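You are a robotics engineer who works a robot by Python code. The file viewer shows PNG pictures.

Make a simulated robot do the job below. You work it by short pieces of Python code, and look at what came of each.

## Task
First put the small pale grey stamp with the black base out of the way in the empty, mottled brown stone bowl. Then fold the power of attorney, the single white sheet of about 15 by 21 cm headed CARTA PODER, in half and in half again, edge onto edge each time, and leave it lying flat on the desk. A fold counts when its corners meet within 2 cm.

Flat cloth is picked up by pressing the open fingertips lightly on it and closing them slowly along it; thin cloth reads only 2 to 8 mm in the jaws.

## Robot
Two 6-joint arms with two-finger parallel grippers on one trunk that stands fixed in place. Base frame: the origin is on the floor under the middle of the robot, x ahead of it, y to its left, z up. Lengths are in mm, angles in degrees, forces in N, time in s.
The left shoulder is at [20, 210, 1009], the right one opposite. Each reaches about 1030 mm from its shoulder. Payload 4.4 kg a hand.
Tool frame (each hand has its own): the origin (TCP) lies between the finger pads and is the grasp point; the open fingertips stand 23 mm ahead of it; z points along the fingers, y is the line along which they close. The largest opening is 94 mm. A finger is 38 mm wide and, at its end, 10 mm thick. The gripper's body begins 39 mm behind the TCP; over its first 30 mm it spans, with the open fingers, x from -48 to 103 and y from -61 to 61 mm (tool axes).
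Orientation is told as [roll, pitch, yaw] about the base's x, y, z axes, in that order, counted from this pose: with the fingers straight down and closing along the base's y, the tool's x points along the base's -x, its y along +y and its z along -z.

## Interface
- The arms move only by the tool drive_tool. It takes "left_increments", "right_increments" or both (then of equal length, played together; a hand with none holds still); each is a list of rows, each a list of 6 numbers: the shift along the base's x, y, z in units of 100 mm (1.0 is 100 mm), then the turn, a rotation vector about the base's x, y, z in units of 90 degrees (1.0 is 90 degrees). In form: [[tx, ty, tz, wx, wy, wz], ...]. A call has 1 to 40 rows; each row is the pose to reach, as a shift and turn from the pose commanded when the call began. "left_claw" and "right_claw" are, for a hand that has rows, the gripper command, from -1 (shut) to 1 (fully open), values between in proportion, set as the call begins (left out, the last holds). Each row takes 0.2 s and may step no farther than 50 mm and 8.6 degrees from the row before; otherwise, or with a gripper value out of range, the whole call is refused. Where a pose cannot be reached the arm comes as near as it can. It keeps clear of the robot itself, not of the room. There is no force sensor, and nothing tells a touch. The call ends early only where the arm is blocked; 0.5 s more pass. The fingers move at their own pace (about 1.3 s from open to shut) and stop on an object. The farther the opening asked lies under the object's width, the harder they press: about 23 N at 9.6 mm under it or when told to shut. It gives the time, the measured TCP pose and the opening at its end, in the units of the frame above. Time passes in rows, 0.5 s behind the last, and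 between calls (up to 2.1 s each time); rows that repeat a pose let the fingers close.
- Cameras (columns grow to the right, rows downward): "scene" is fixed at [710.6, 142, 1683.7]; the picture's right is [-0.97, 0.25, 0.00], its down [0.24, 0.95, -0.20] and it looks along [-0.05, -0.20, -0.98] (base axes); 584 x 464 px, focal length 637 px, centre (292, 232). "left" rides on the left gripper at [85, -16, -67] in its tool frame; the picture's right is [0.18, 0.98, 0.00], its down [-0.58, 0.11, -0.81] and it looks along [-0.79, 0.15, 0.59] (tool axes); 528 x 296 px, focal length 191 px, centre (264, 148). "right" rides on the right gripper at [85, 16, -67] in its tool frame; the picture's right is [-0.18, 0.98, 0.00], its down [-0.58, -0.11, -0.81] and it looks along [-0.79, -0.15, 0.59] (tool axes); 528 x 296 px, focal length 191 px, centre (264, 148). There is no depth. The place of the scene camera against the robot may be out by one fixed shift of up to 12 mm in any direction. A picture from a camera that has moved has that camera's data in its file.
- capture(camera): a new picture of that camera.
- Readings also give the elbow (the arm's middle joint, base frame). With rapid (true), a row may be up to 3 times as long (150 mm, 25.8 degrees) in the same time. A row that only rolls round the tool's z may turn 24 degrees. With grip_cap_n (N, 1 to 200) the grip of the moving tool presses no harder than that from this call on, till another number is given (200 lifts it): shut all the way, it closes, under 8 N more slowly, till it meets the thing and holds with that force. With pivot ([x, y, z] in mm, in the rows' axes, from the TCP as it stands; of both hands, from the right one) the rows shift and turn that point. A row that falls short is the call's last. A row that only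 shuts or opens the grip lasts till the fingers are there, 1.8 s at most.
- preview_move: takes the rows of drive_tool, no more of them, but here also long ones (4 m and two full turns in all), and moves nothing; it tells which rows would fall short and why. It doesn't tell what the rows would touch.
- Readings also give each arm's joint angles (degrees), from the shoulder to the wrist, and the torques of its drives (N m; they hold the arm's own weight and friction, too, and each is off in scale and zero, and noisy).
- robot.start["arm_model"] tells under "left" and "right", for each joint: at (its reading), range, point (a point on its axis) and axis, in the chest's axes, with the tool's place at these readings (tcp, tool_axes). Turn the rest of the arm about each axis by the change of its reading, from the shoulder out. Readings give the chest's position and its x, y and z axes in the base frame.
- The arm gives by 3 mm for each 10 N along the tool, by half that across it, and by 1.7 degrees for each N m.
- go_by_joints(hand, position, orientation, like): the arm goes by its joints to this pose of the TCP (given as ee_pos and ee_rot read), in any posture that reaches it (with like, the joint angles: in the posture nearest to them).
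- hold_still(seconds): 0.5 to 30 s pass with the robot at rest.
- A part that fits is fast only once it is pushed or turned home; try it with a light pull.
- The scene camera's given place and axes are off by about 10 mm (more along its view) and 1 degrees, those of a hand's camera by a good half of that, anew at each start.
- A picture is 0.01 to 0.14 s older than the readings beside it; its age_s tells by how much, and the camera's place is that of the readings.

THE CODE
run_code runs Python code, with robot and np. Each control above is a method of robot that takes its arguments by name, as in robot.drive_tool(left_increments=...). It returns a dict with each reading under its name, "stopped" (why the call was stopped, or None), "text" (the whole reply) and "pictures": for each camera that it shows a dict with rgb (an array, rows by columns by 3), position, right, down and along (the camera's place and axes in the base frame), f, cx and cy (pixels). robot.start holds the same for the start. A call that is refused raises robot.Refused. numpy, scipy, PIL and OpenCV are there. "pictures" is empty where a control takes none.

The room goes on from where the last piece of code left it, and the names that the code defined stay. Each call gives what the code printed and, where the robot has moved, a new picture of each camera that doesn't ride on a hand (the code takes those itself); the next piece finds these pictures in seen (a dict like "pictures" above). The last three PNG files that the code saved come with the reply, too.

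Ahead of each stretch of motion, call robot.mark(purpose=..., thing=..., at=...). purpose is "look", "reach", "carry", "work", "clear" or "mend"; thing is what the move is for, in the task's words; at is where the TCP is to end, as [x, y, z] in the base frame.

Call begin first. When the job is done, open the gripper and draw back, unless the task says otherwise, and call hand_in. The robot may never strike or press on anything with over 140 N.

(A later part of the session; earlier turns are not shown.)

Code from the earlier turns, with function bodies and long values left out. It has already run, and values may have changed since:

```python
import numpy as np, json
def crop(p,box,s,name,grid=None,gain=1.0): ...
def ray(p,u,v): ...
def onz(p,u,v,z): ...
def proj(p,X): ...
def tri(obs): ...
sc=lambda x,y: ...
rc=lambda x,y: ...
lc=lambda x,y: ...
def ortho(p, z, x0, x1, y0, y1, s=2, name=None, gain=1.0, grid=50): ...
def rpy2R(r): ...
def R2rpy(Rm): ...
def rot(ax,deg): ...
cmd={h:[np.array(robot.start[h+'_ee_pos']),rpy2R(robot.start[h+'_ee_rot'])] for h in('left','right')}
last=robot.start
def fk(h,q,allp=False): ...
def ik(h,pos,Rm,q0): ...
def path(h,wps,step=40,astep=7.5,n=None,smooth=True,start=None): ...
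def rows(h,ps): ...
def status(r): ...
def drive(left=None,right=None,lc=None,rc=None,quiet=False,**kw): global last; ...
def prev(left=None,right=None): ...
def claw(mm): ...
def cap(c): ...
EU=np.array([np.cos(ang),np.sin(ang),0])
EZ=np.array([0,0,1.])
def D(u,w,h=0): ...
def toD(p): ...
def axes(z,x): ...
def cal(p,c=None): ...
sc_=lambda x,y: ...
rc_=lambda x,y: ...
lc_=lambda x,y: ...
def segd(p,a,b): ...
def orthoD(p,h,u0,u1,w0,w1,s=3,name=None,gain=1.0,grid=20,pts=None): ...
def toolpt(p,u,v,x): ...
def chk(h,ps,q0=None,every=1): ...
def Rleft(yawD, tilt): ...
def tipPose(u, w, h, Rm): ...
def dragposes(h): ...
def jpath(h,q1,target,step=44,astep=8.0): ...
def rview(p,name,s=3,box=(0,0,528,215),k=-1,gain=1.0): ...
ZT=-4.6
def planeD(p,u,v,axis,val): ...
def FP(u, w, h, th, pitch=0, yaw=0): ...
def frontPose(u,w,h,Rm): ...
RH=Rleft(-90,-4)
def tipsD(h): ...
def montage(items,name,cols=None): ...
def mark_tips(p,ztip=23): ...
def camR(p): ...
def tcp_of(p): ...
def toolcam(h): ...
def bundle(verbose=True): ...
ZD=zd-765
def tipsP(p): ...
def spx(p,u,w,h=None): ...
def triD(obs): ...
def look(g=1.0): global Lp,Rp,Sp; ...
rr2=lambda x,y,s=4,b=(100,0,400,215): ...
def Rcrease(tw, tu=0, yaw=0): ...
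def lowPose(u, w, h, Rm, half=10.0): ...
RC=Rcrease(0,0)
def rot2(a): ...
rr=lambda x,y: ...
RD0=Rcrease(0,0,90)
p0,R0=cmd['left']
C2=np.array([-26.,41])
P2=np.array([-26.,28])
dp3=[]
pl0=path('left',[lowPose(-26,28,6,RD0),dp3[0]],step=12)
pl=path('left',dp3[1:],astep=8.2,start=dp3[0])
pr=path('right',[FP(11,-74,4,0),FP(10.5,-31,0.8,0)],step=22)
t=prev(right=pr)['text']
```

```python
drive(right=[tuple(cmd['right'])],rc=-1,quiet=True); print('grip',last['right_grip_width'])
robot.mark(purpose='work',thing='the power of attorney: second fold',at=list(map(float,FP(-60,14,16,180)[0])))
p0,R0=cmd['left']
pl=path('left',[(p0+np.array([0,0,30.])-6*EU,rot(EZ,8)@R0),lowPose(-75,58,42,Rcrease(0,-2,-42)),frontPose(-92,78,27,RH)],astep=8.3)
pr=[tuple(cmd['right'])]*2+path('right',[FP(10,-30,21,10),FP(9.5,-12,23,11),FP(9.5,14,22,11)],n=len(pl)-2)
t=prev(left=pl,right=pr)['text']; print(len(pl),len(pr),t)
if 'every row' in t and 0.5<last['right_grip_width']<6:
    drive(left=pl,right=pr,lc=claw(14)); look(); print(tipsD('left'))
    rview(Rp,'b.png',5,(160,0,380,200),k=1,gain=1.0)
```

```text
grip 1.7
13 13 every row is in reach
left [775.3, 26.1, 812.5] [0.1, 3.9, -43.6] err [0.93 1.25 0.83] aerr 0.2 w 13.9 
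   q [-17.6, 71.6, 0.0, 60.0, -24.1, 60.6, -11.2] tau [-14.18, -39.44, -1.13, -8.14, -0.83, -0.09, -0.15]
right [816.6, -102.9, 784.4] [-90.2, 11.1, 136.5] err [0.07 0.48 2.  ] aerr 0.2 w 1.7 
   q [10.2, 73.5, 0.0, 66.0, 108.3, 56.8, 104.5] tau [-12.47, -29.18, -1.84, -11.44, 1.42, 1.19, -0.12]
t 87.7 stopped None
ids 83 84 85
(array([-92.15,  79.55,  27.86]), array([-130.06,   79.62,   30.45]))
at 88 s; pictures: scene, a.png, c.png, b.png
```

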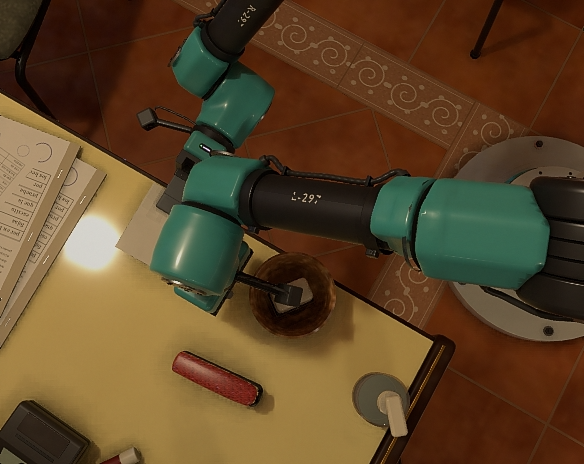

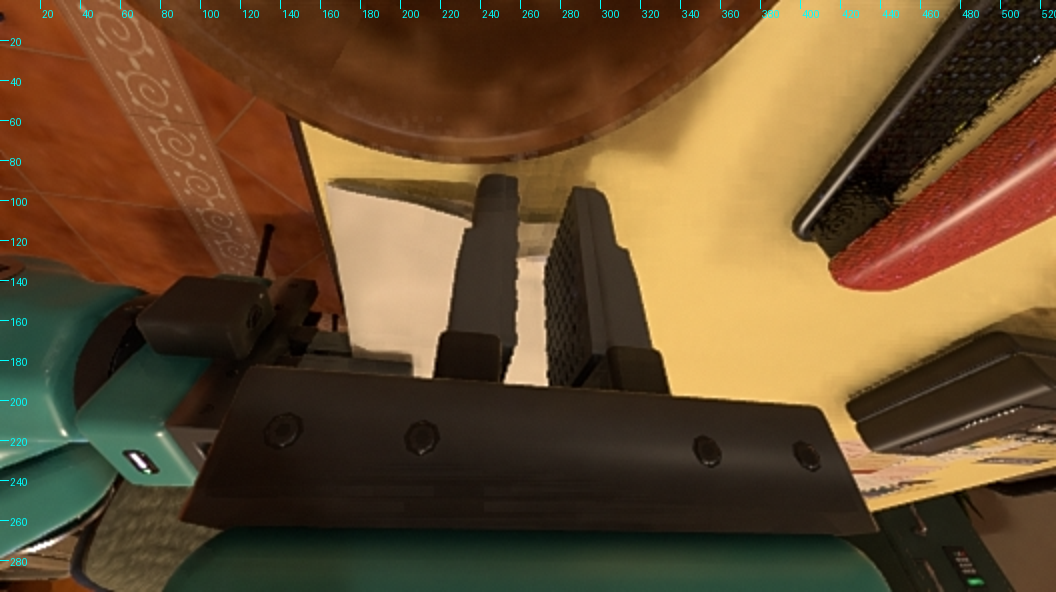

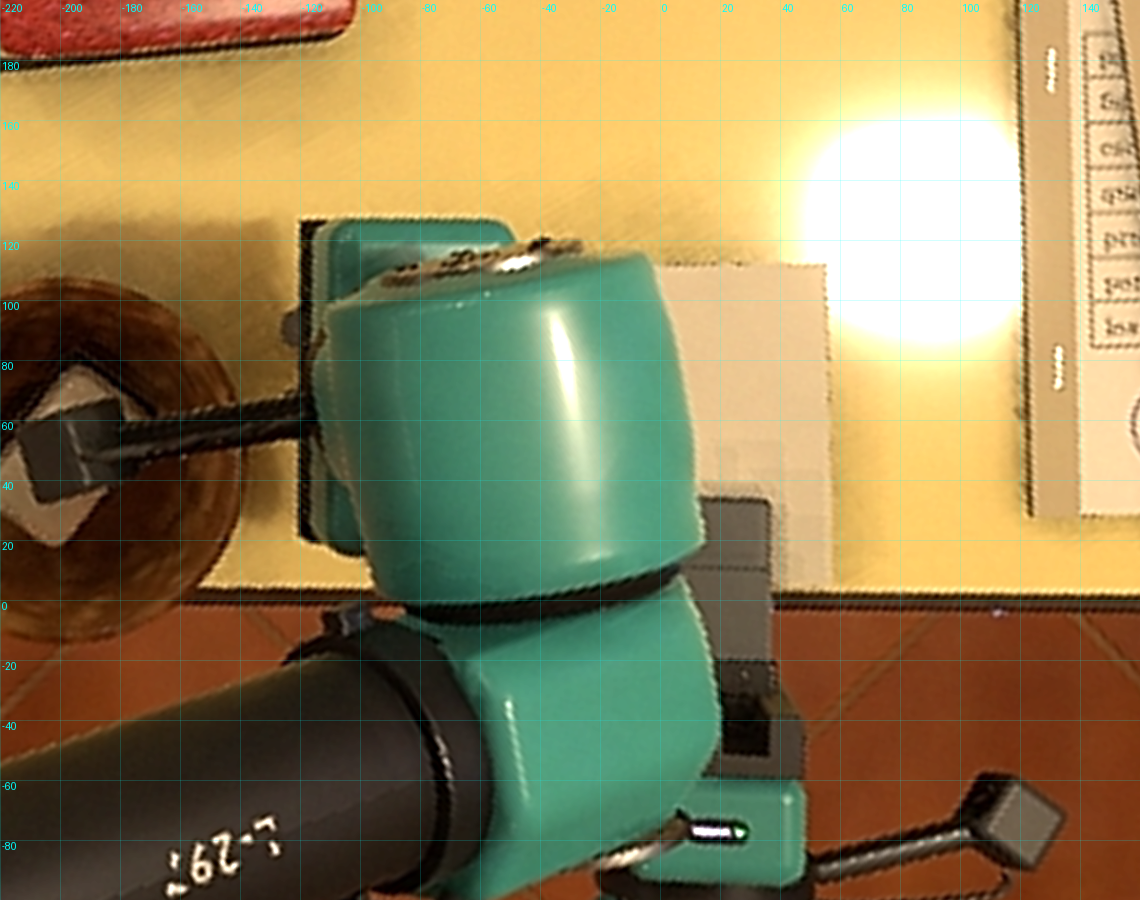

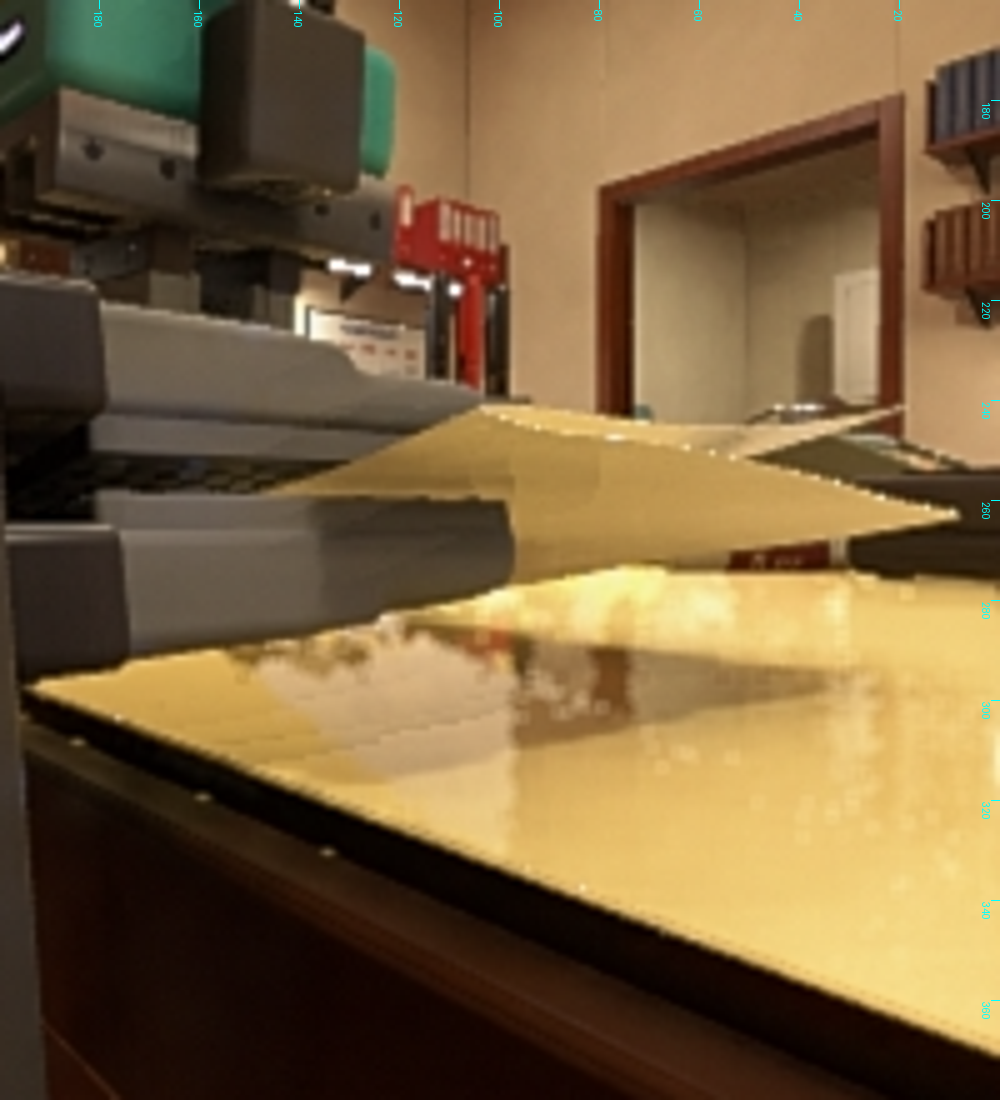

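```python
for h in(1,4): print('corner',planeD(Lp,163.5,92,2,ZD+h))
print('edge at u=-97',planeD(Lp,266,130.5,0,-97)-[0,0,ZD],planeD(Lp,266,127,0,-97)-[0,0,ZD],'shadow',planeD(Lp,266,111,2,ZD))
drive(left=path('left',[frontPose(-91,78,6,RH),frontPose(-91,78,-4,RH)],step=12),quiet=True)
print(tipsD('left')); La=cap('left'); crop(La,(130,80,330,200),5,'d.png',10,1.3)
print('corner',)
```

```text
corner [-94.17   7.01  -4.37]
corner [-96.45   8.37  -1.37]
edge at u=-97 [-97.    81.32  30.86] [-97.    81.4   27.48] shadow [-88.68  83.67  -5.37]
(array([-91.3 ,  77.36,   0.95]), array([-129.22,   77.3 ,    3.34]))
corner
at 89 s; pictures: scene, d.png
```

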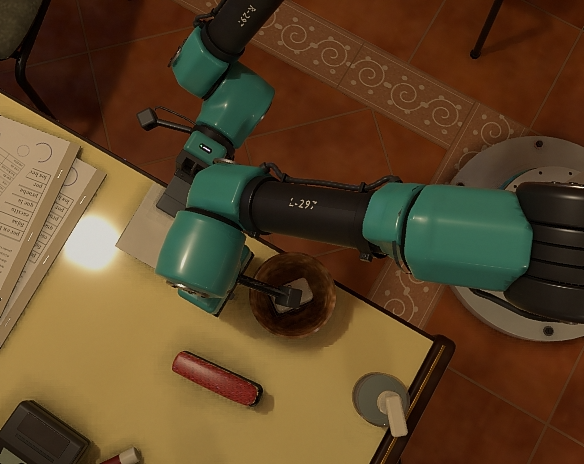

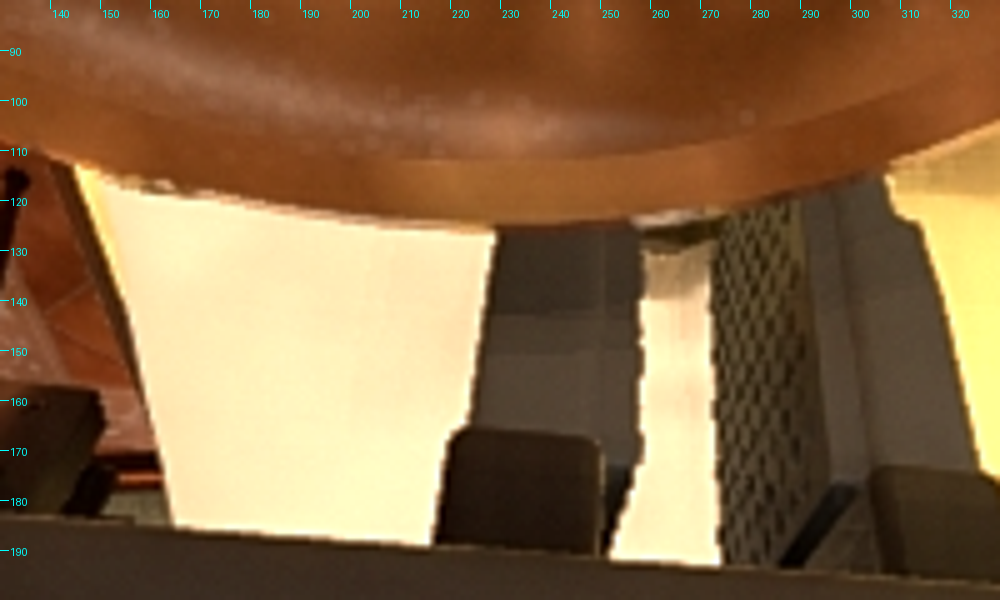

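```python
for h in(0.5,2,4): print(h,planeD(La,259,128,2,ZD+h),planeD(La,266,130.3,2,ZD+h),planeD(La,272,128,2,ZD+h),planeD(La,228,126,2,ZD+h))
print(tipsP(La))
Ra=cap('right'); Sa=cap('scene'); crop(La,(220,110,300,160),14,'a.png',5,1.3); rview(Ra,'b.png',5,(160,0,380,200),k=1); orthoD(cal(Sa),ZD,-160,100,-40,160,4,'c.png',1.5)
```

```text
0.5 [-95.55  75.82  -4.87] [-94.19  80.95  -4.87] [-97.07  84.56  -4.87] [-93.81  54.99  -4.87]
2 [-97.    75.58  -3.37] [-95.67  80.63  -3.37] [-98.5   84.18  -3.37] [-95.29  55.09  -3.37]
4 [-98.94  75.26  -1.37] [-97.64  80.2   -1.37] [-100.41   83.67   -1.37] [-97.27  55.21  -1.37]
(array([-90.48,  78.15,   1.2 ]), array([-128.41,   78.09,    3.56]))
at 89 s; pictures: a.png, b.png, c.png
```

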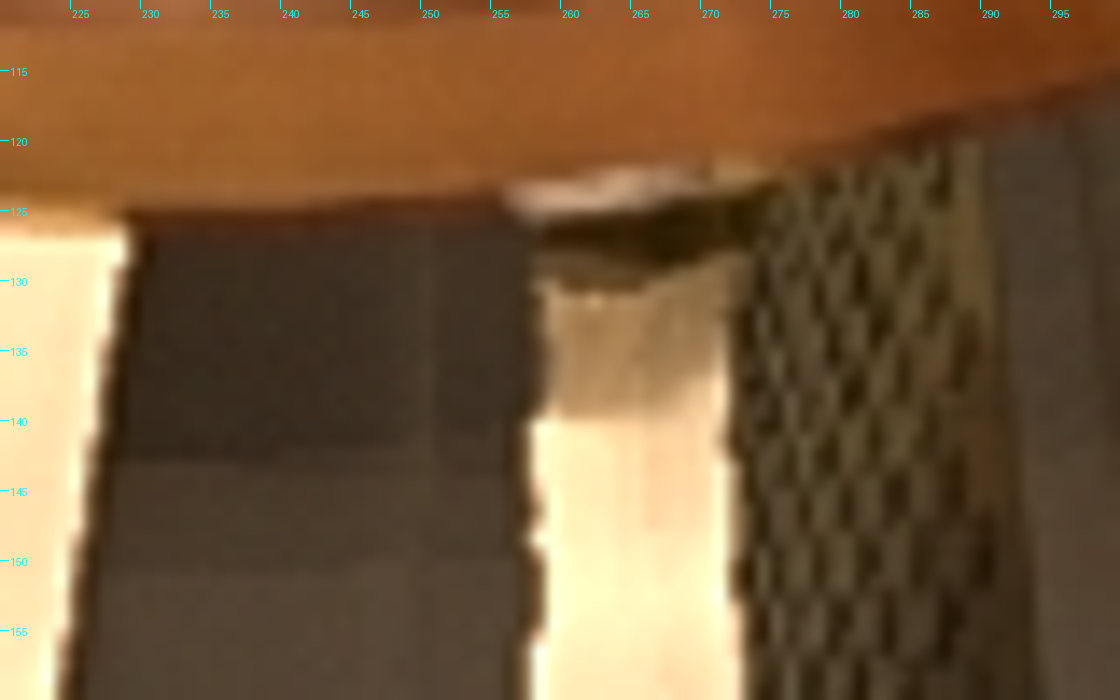

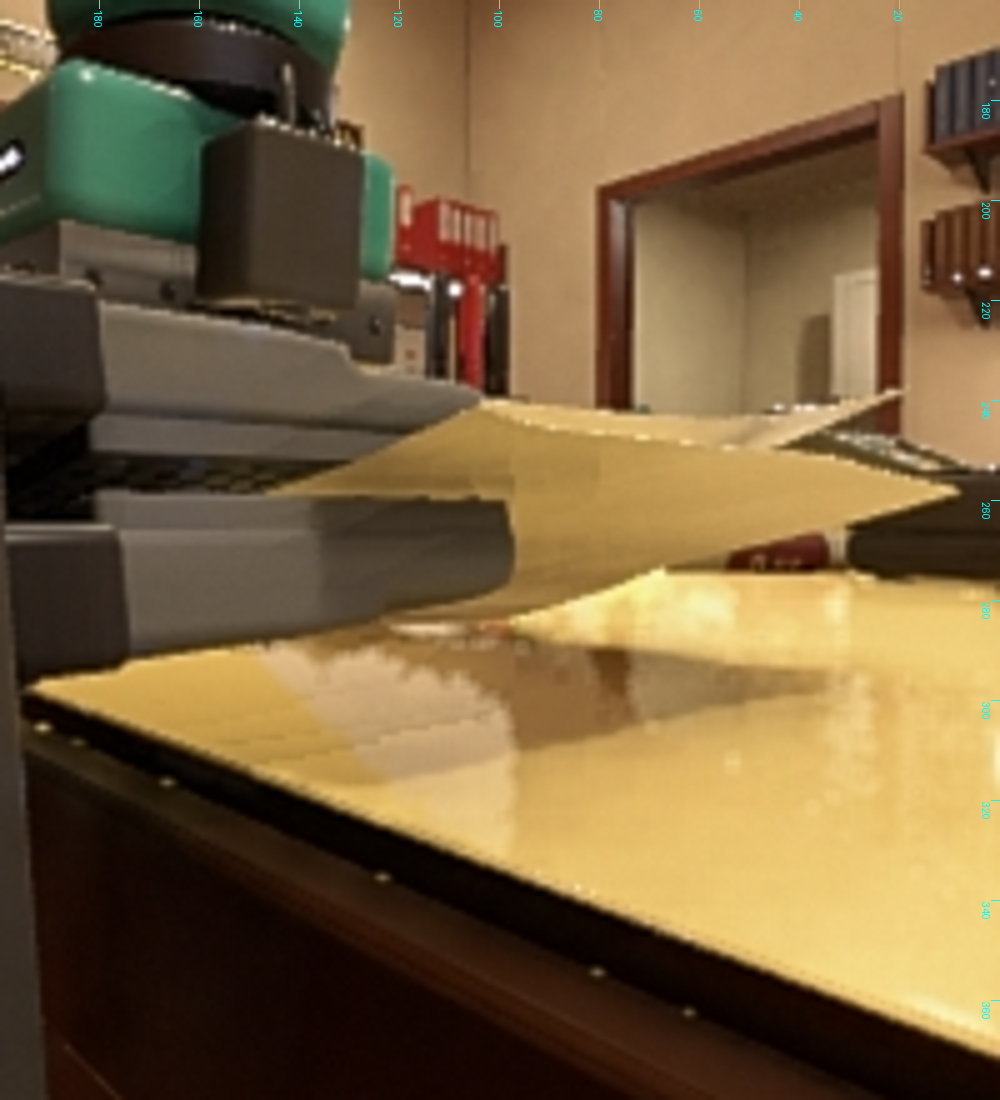

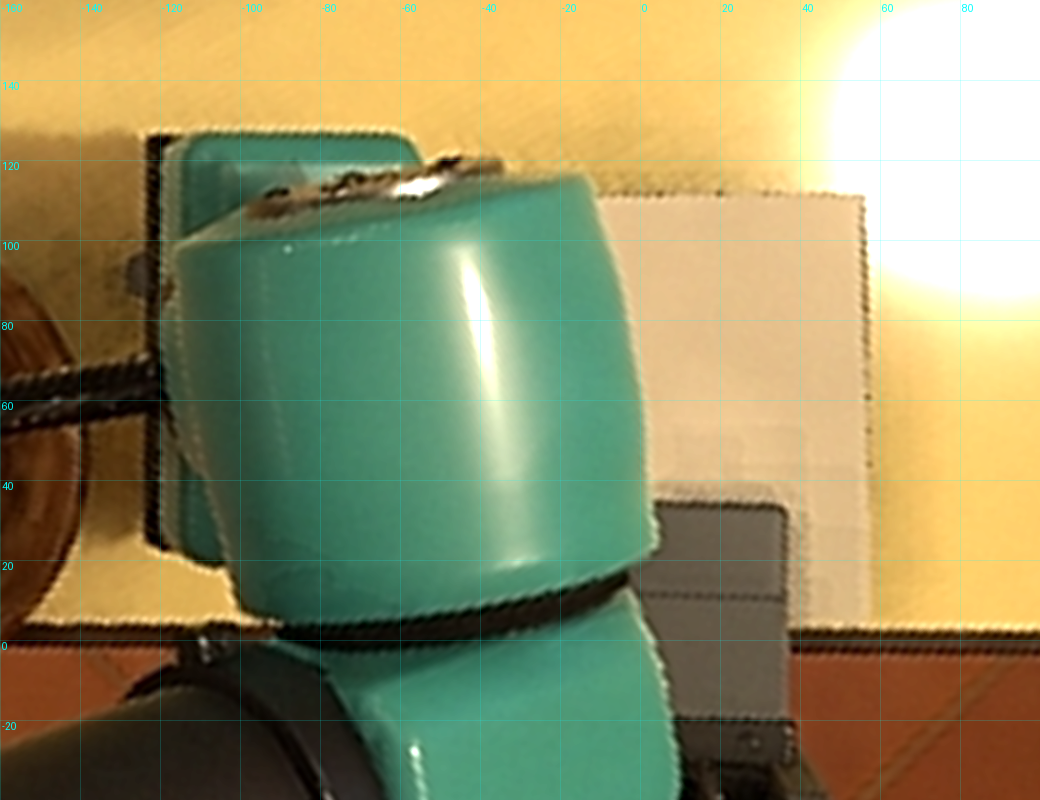

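```python
def IP(ui,hi,th,pitch=0,w=14,yaw=0):
    # pose from the fingers' inner edge (ui,hi)
    a=np.radians(th); return FP(ui+19*np.cos(a),w,hi+19*np.sin(a),th,pitch,yaw)
pr=path('right',[IP(-10.5,16,45),IP(-14,17,75,1),IP(-18,18,105,3)],astep=8)
t=prev(right=pr)['text']; print(len(pr),t)
if 'every row' in t:
    drive(right=pr); look(); crop(Rp,(110,0,370,210),5,'b.png',10,1.1); crop(Lp,(100,80,340,220),5,'a.png',10,1.3)
```

```text
14 every row is in reach
left [774.4, 24.1, 785.5] [0.0, 3.6, -43.4] err [-0.7  -0.06  4.83] aerr 0.4 w 13.9 
   q [-17.0, 73.6, 0.0, 59.7, -24.4, 58.6, -10.9] tau [-9.91, -33.42, -1.23, -4.8, -0.64, -0.14, -0.02]
right [793.7, -81.6, 797.3] [78.5, 74.4, -54.9] err [ 0.69 -0.53  0.55] aerr 0.4 w 1.7 
   q [8.3, 69.9, 0.0, 73.4, 111.3, 53.8, 6.0] tau [-12.55, -26.49, -1.61, -11.8, 1.22, 1.12, -0.1]
t 92.5 stopped None
ids 89 90 91
at 92 s; pictures: scene, c.png, b.png, a.png
```

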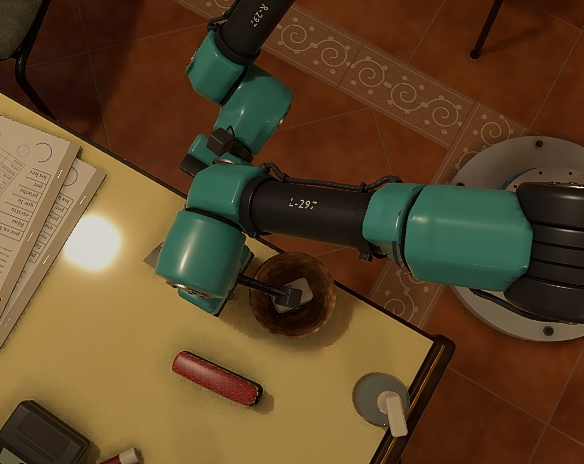

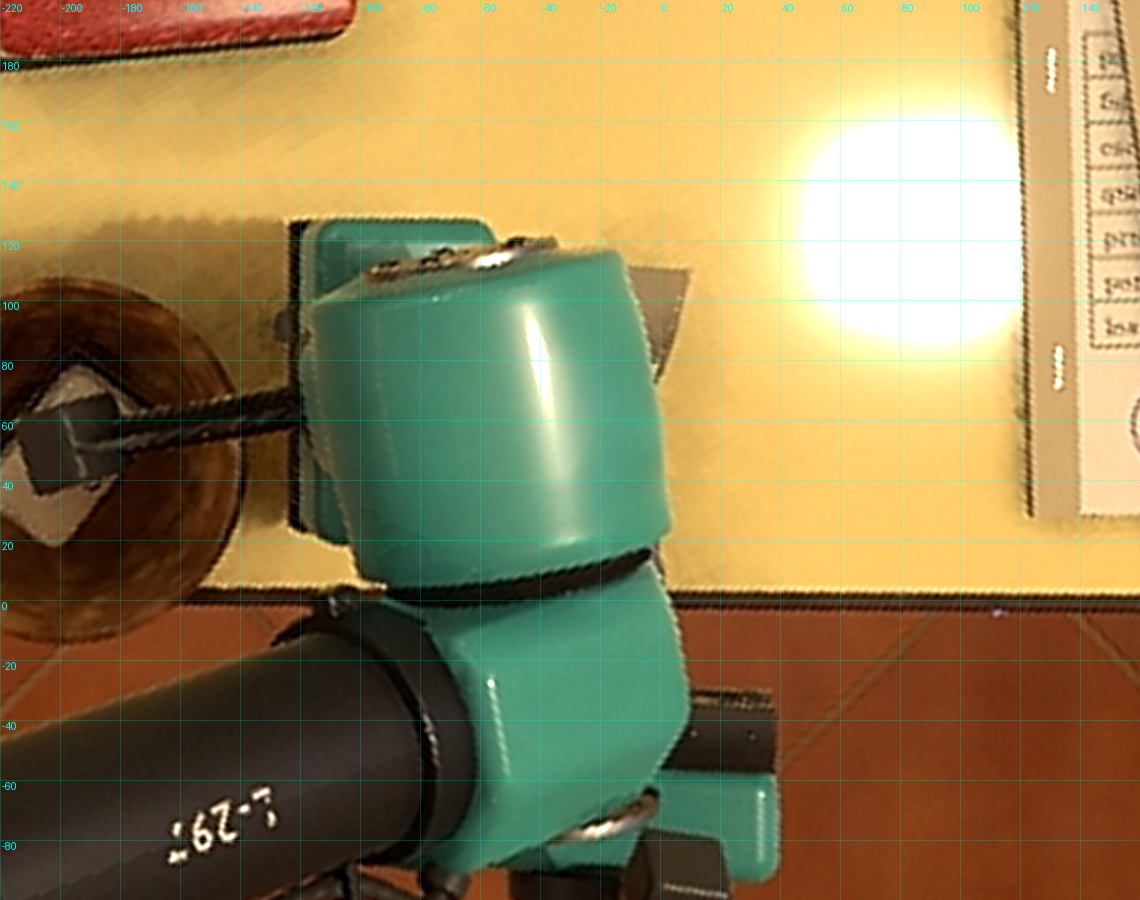

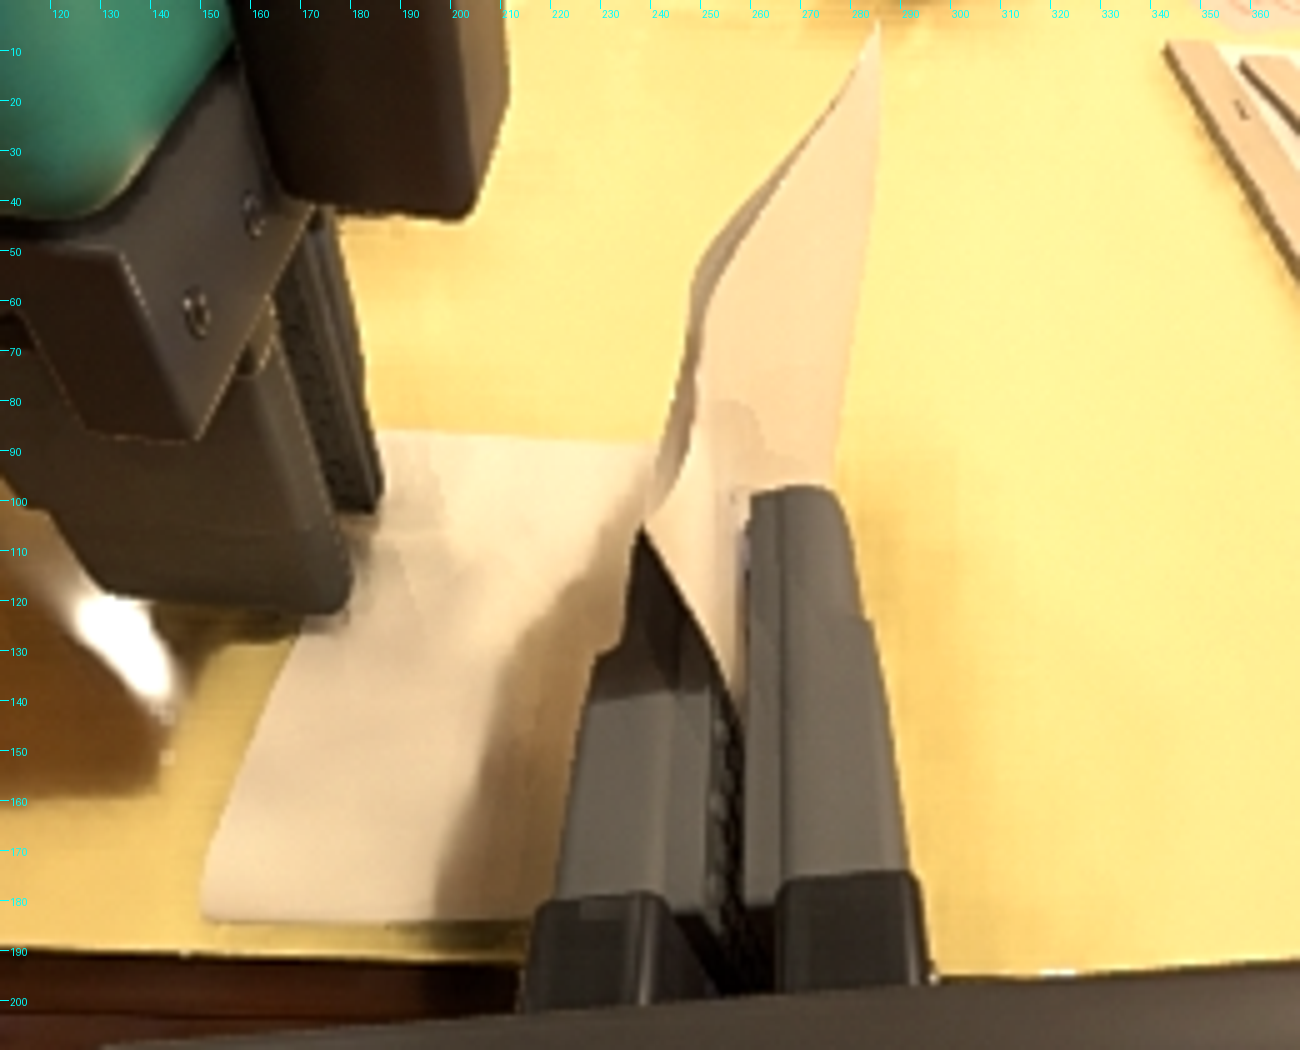

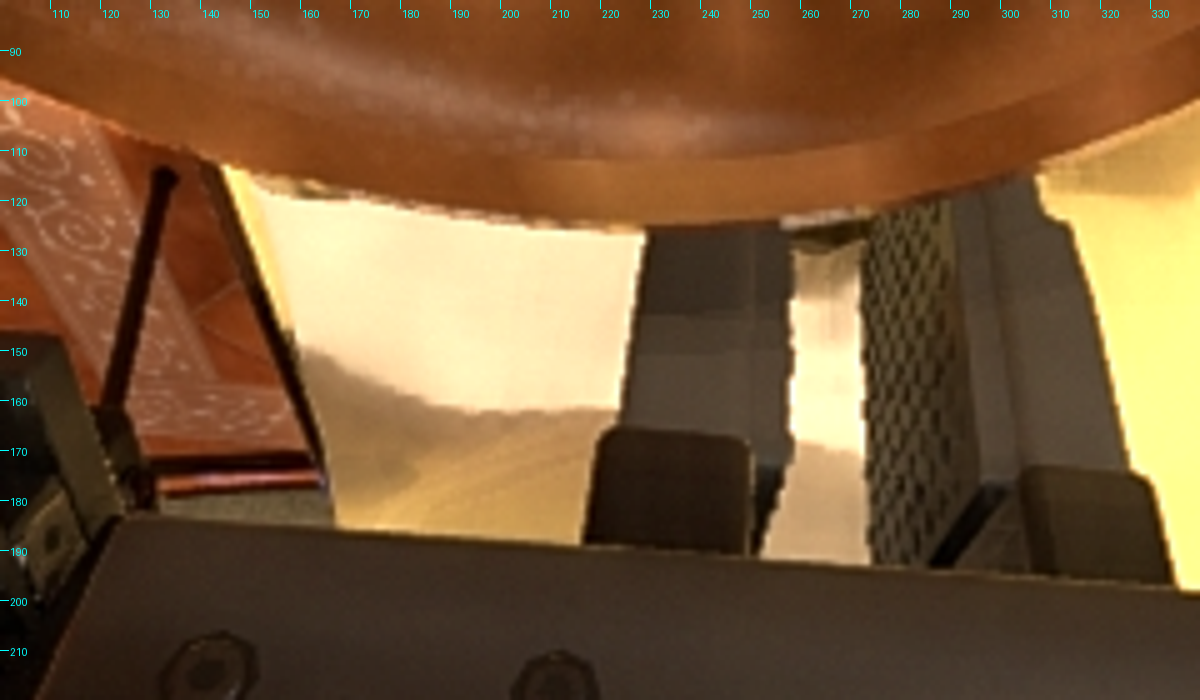

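```python
print('far corner',triD([(Rp,285.5,4),(Sp,*spx(Sp,10.3,110.3))]),'near bottom corner',planeD(Rp,150.5,184,2,ZD+1),'far edge',planeD(Rp,190,86,2,ZD+2),planeD(Rp,238,88.5,2,ZD+4))
t_,Rm=tcp_of(Rp); o,d=ray(cal(Rp),238,104.5); o=Rm.T@(o-t_); d=Rm.T@d; print('flap near corner in tool',o+d*(-6.5-o[2])/d[2])
pr=path('right',[IP(-23,18,135,8),IP(-31,18.5,163,13)],astep=7)
t=prev(right=pr)['text']; print(len(pr),t)
if 'every row' in t:
    drive(right=pr); look(); rview(Rp,'b.png',5,(140,0,380,215),k=-1); crop(Lp,(100,80,340,220),5,'a.png',10,1.3)
```

```text
far corner (array([-10.4 , 111.11,  75.6 ]), array([0.1, 0.1])) near bottom corner [-97.58   6.78  -4.37] far edge [-92.17 108.63  -3.37] [-45.37 106.97  -1.37]
flap near corner in tool [40.9  -1.76 -6.5 ]
11 every row is in reach
left [774.3, 24.2, 785.5] [0.0, 3.6, -43.4] err [-0.8   0.04  4.83] aerr 0.4 w 13.9 
   q [-17.0, 73.6, 0.0, 59.8, -24.4, 58.6, -11.0] tau [-9.17, -33.09, -1.09, -4.95, -0.58, -0.1, 0.03]
right [773.3, -62.1, 784.7] [76.4, 16.6, -47.5] err [-0.67  0.9   0.24] aerr 0.1 w 1.7 
   q [6.2, 67.7, 0.0, 78.0, 110.4, 44.3, -52.0] tau [-12.15, -27.07, -1.88, -10.06, 0.98, 1.05, -0.1]
t 95.0 stopped None
ids 92 93 94
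at 95 s; pictures: scene, c.png, b.png, a.png
```

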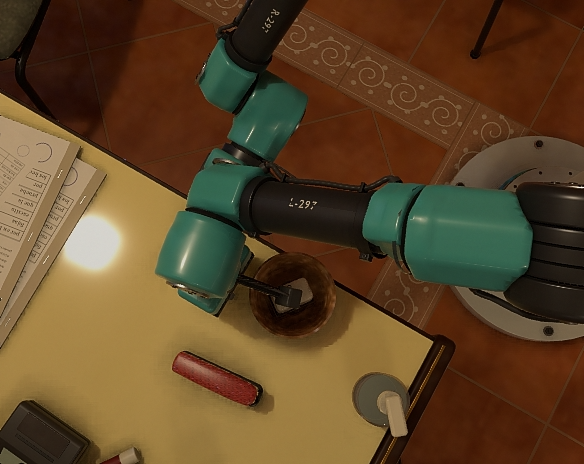

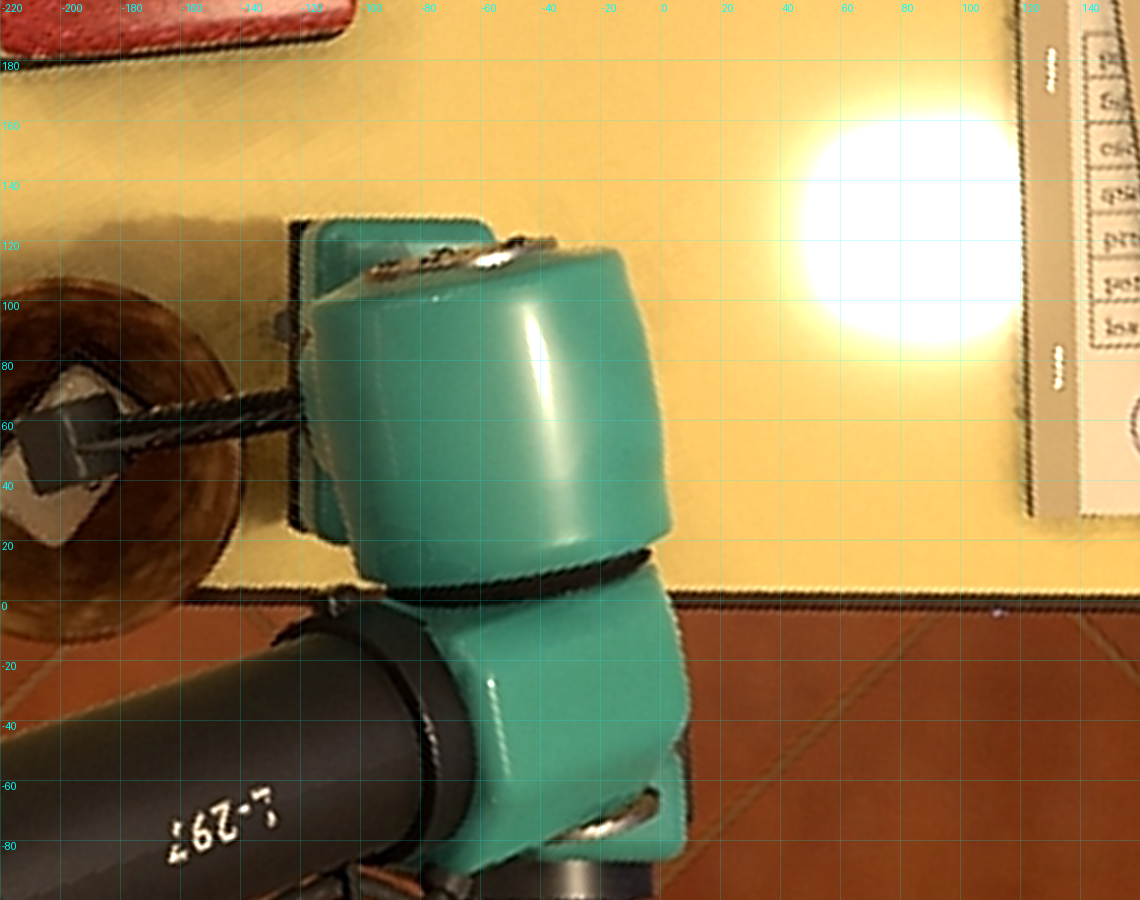

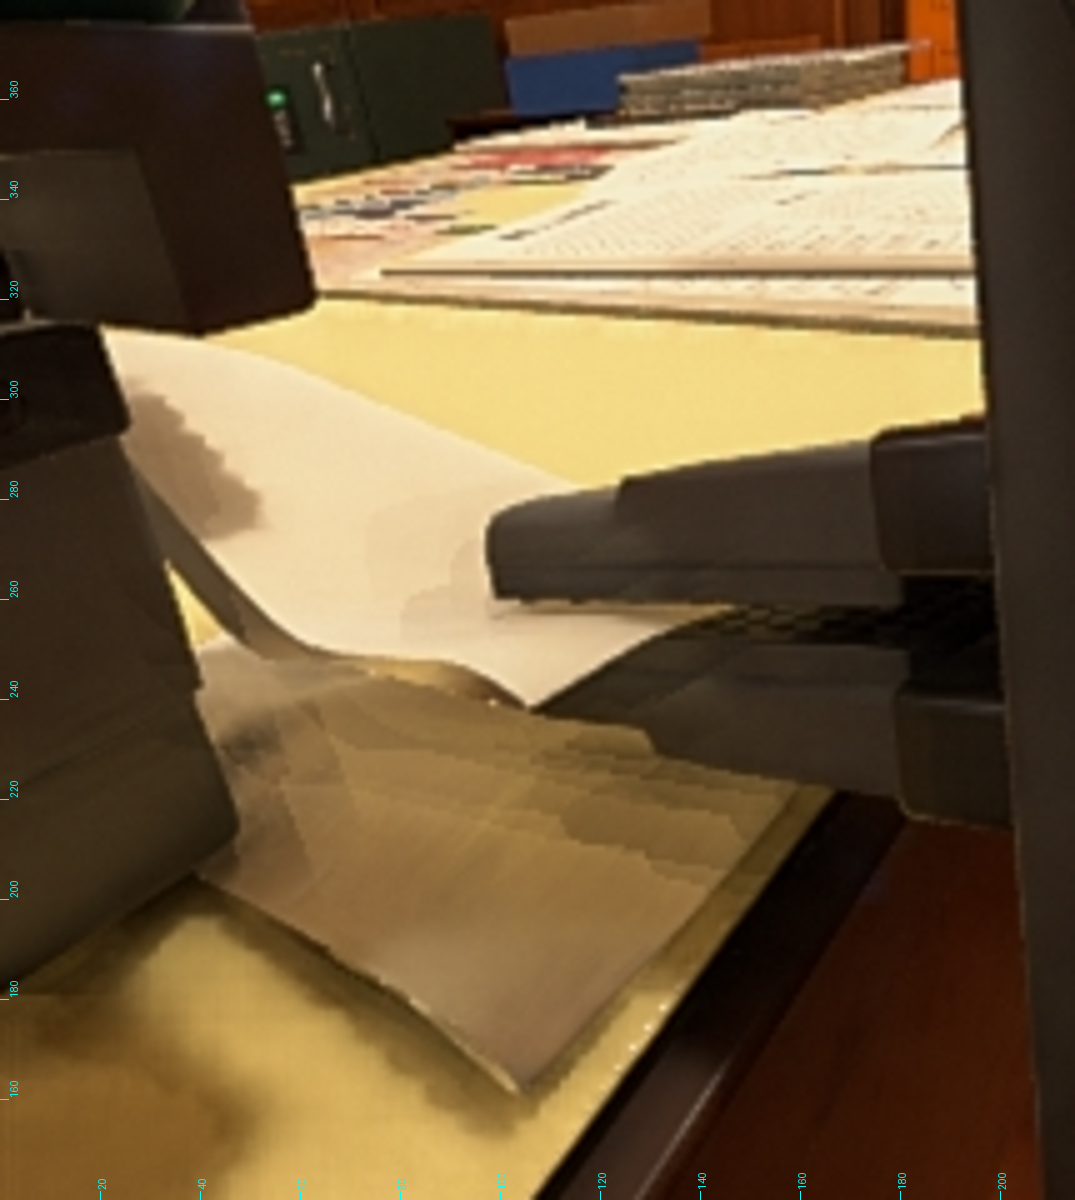

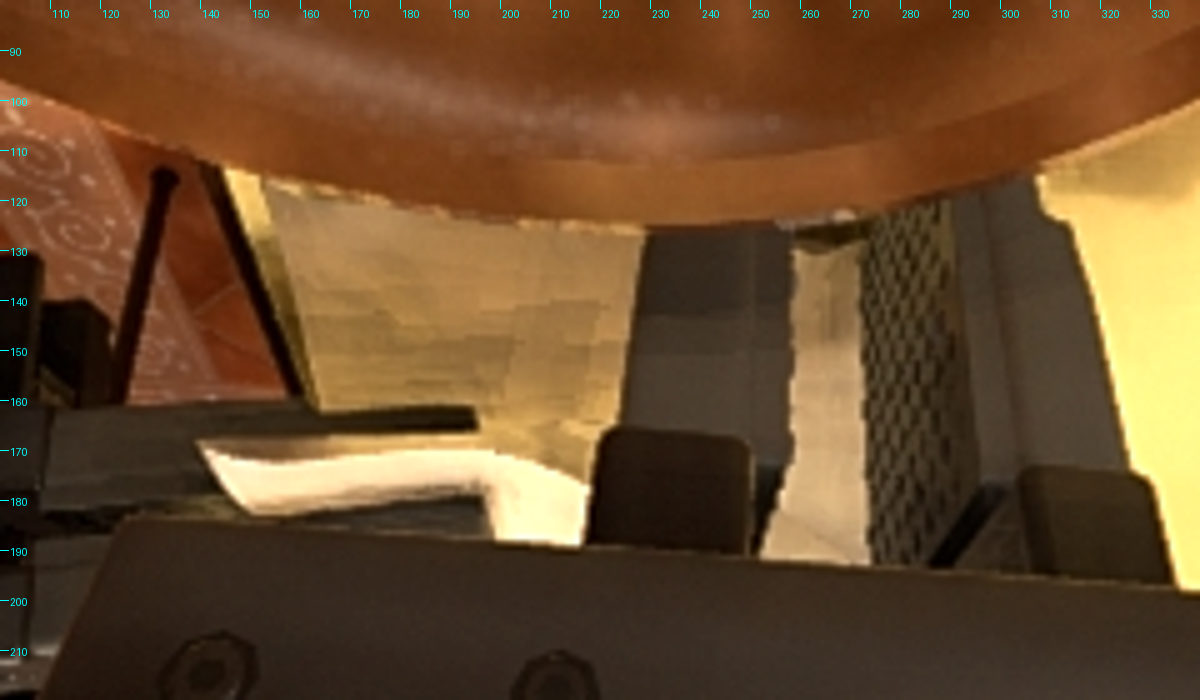

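```python
b=(140,0,380,215)
fc,e=triD([(Rp,*rr2(530,709,5,b)),(Lp,100+193/5,80+440/5)]); print('flap corner',fc,e)
t_,Rm=tcp_of(Rp); print('in tool',Rm.T@(D(fc[0],fc[1],fc[2]+ZD)-t_))
print('bottom corner',planeD(Rp,*rr2(517,1095,5,b),2,ZD+1),planeD(Rp,*rr2(517,1095,5,b),2,ZD+3), toD(t_))
pr=path('right',[FP(-55,14,21,175,14),FP(-57.5,14,18.5,180,14),FP(-57.5,14,12,180,14)],step=5,astep=6)
t=prev(right=pr)['text']; print(len(pr),t)
if 'every row' in t:
    drive(right=pr); look(); rview(Rp,'b.png',5,(140,0,380,215),k=-1,gain=1.2); crop(Lp,(100,80,340,220),5,'a.png',10,1.3); print(toD(last['right_ee_pos'])-[0,0,ZT])
```

```text
flap corner [-86.6    9.92  33.94] [0.3 0.3]
in tool [38.61 -2.15 -4.71]
bottom corner [-99.16   8.73  -4.37] [-99.87   7.48  -2.37] [-49.04  12.39  18.52]
7 every row is in reach
left [774.3, 24.3, 785.5] [0.0, 3.4, -43.4] err [-0.8   0.14  4.83] aerr 0.6 w 13.9 
   q [-16.9, 73.6, 0.0, 59.8, -24.4, 58.6, -10.9] tau [-9.71, -32.62, -0.84, -5.17, -0.6, -0.07, -0.05]
right [769.9, -59.4, 777.5] [76.5, -0.4, -43.7] err [ 1.97 -2.14  5.1 ] aerr 0.7 w 1.7 
   q [6.1, 68.2, 0.0, 78.8, 111.8, 44.3, -71.2] tau [-9.17, -19.48, -1.75, -4.34, -0.66, -1.1, -0.16]
t 96.6 stopped None
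ids 95 96 97
[-54.6   13.81  17.1 ]
at 97 s; pictures: scene, c.png, b.png, a.png
```

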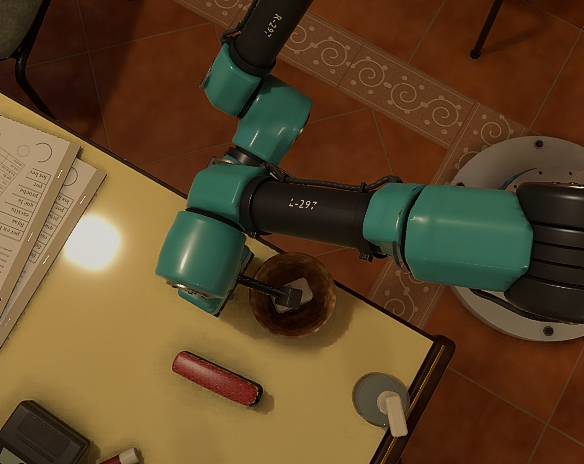

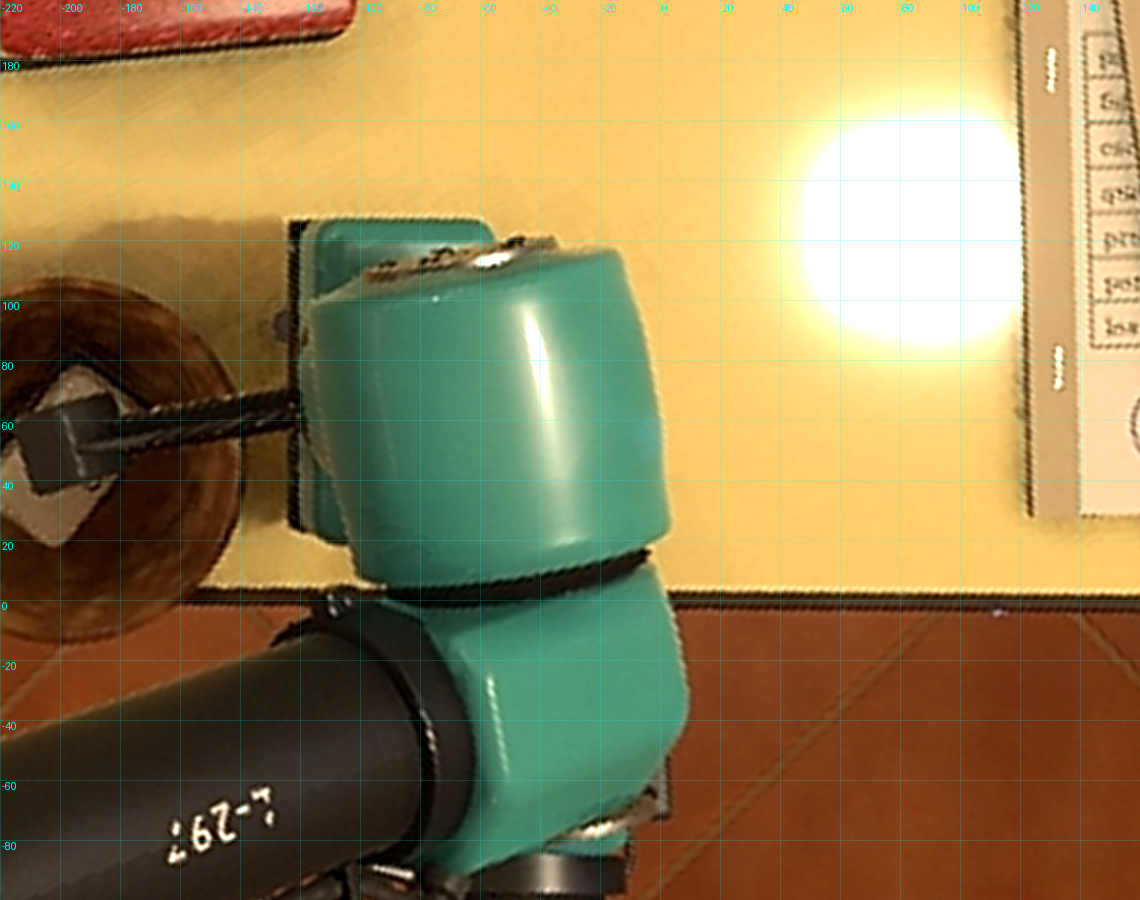

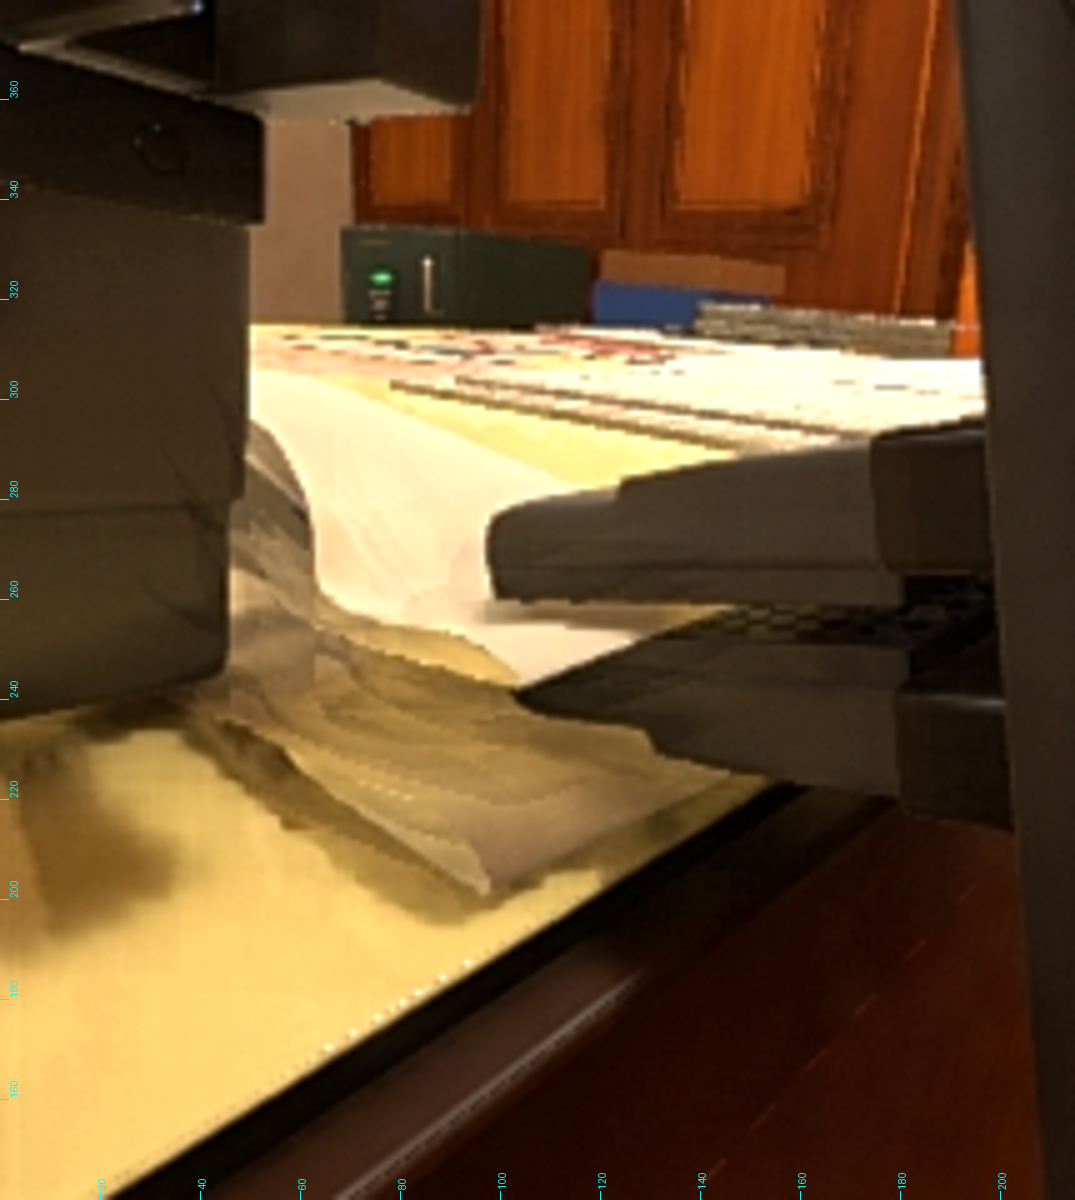

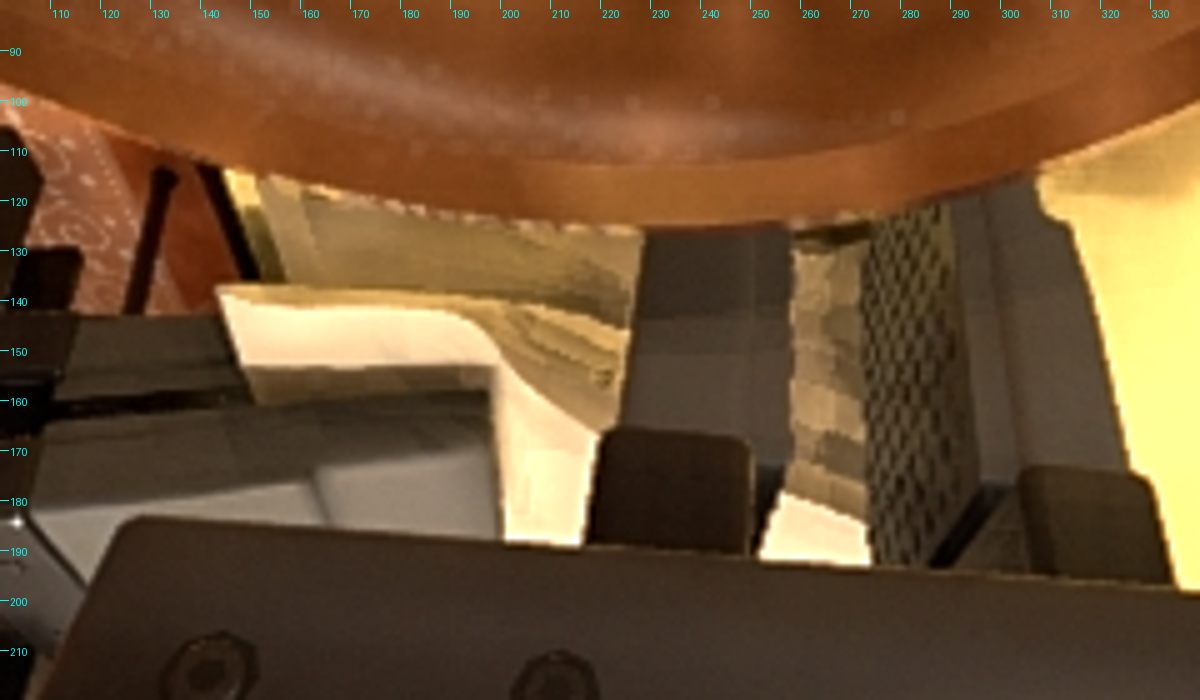

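```python
fc,e=triD([(Rp,*rr2(515,690,5,b)),(Lp,100+216/5,80+286/5)]); print('flap corner',fc,e,'bottom',planeD(Rp,*rr2(490,893,5,b),2,ZD+1),planeD(Rp,*rr2(490,893,5,b),2,ZD+3))
robot.mark(purpose='work',thing='the power of attorney: crease the second fold',at=list(map(float,lowPose(-31,62,0,RC)[0])))
pl=path('left',[frontPose(-93,79,18,RH),frontPose(-95,82,48,Rleft(-90,-2)),lowPose(-92,80,64,RC)],step=22)
t=prev(left=pl)['text']; print(len(pl),t)
if 'every row' in t and fc[0]<-88:
    drive(left=pl); look(); rview(Rp,'b.png',4,(160,0,440,215),k=-1,gain=1.1); crop(Lp,(100,0,380,180),4,'a.png',10,1.2)
```

```text
flap corner [-93.66   8.39  17.45] [0.3 0.3] bottom [-97.6    6.77  -4.37] [-99.5    4.55  -2.37]
6 every row is in reach
left [786.3, 12.1, 845.9] [0.0, 0.2, -43.3] err [-2.03 -2.26 -1.5 ] aerr 0.3 w 13.9 
   q [-18.8, 70.2, 0.0, 57.6, -21.9, 60.9, -12.3] tau [-13.46, -40.21, -1.13, -7.6, -1.01, -0.31, -0.09]
right [769.9, -59.4, 777.4] [76.6, -0.4, -43.5] err [ 1.97 -2.14  5.  ] aerr 0.7 w 1.7 
   q [6.1, 68.2, 0.0, 78.8, 111.7, 44.3, -71.1] tau [-9.35, -20.15, -1.63, -4.47, -0.6, -1.47, -0.02]
t 98.1 stopped None
ids 98 99 100
at 98 s; pictures: scene, c.png, b.png, a.png
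```

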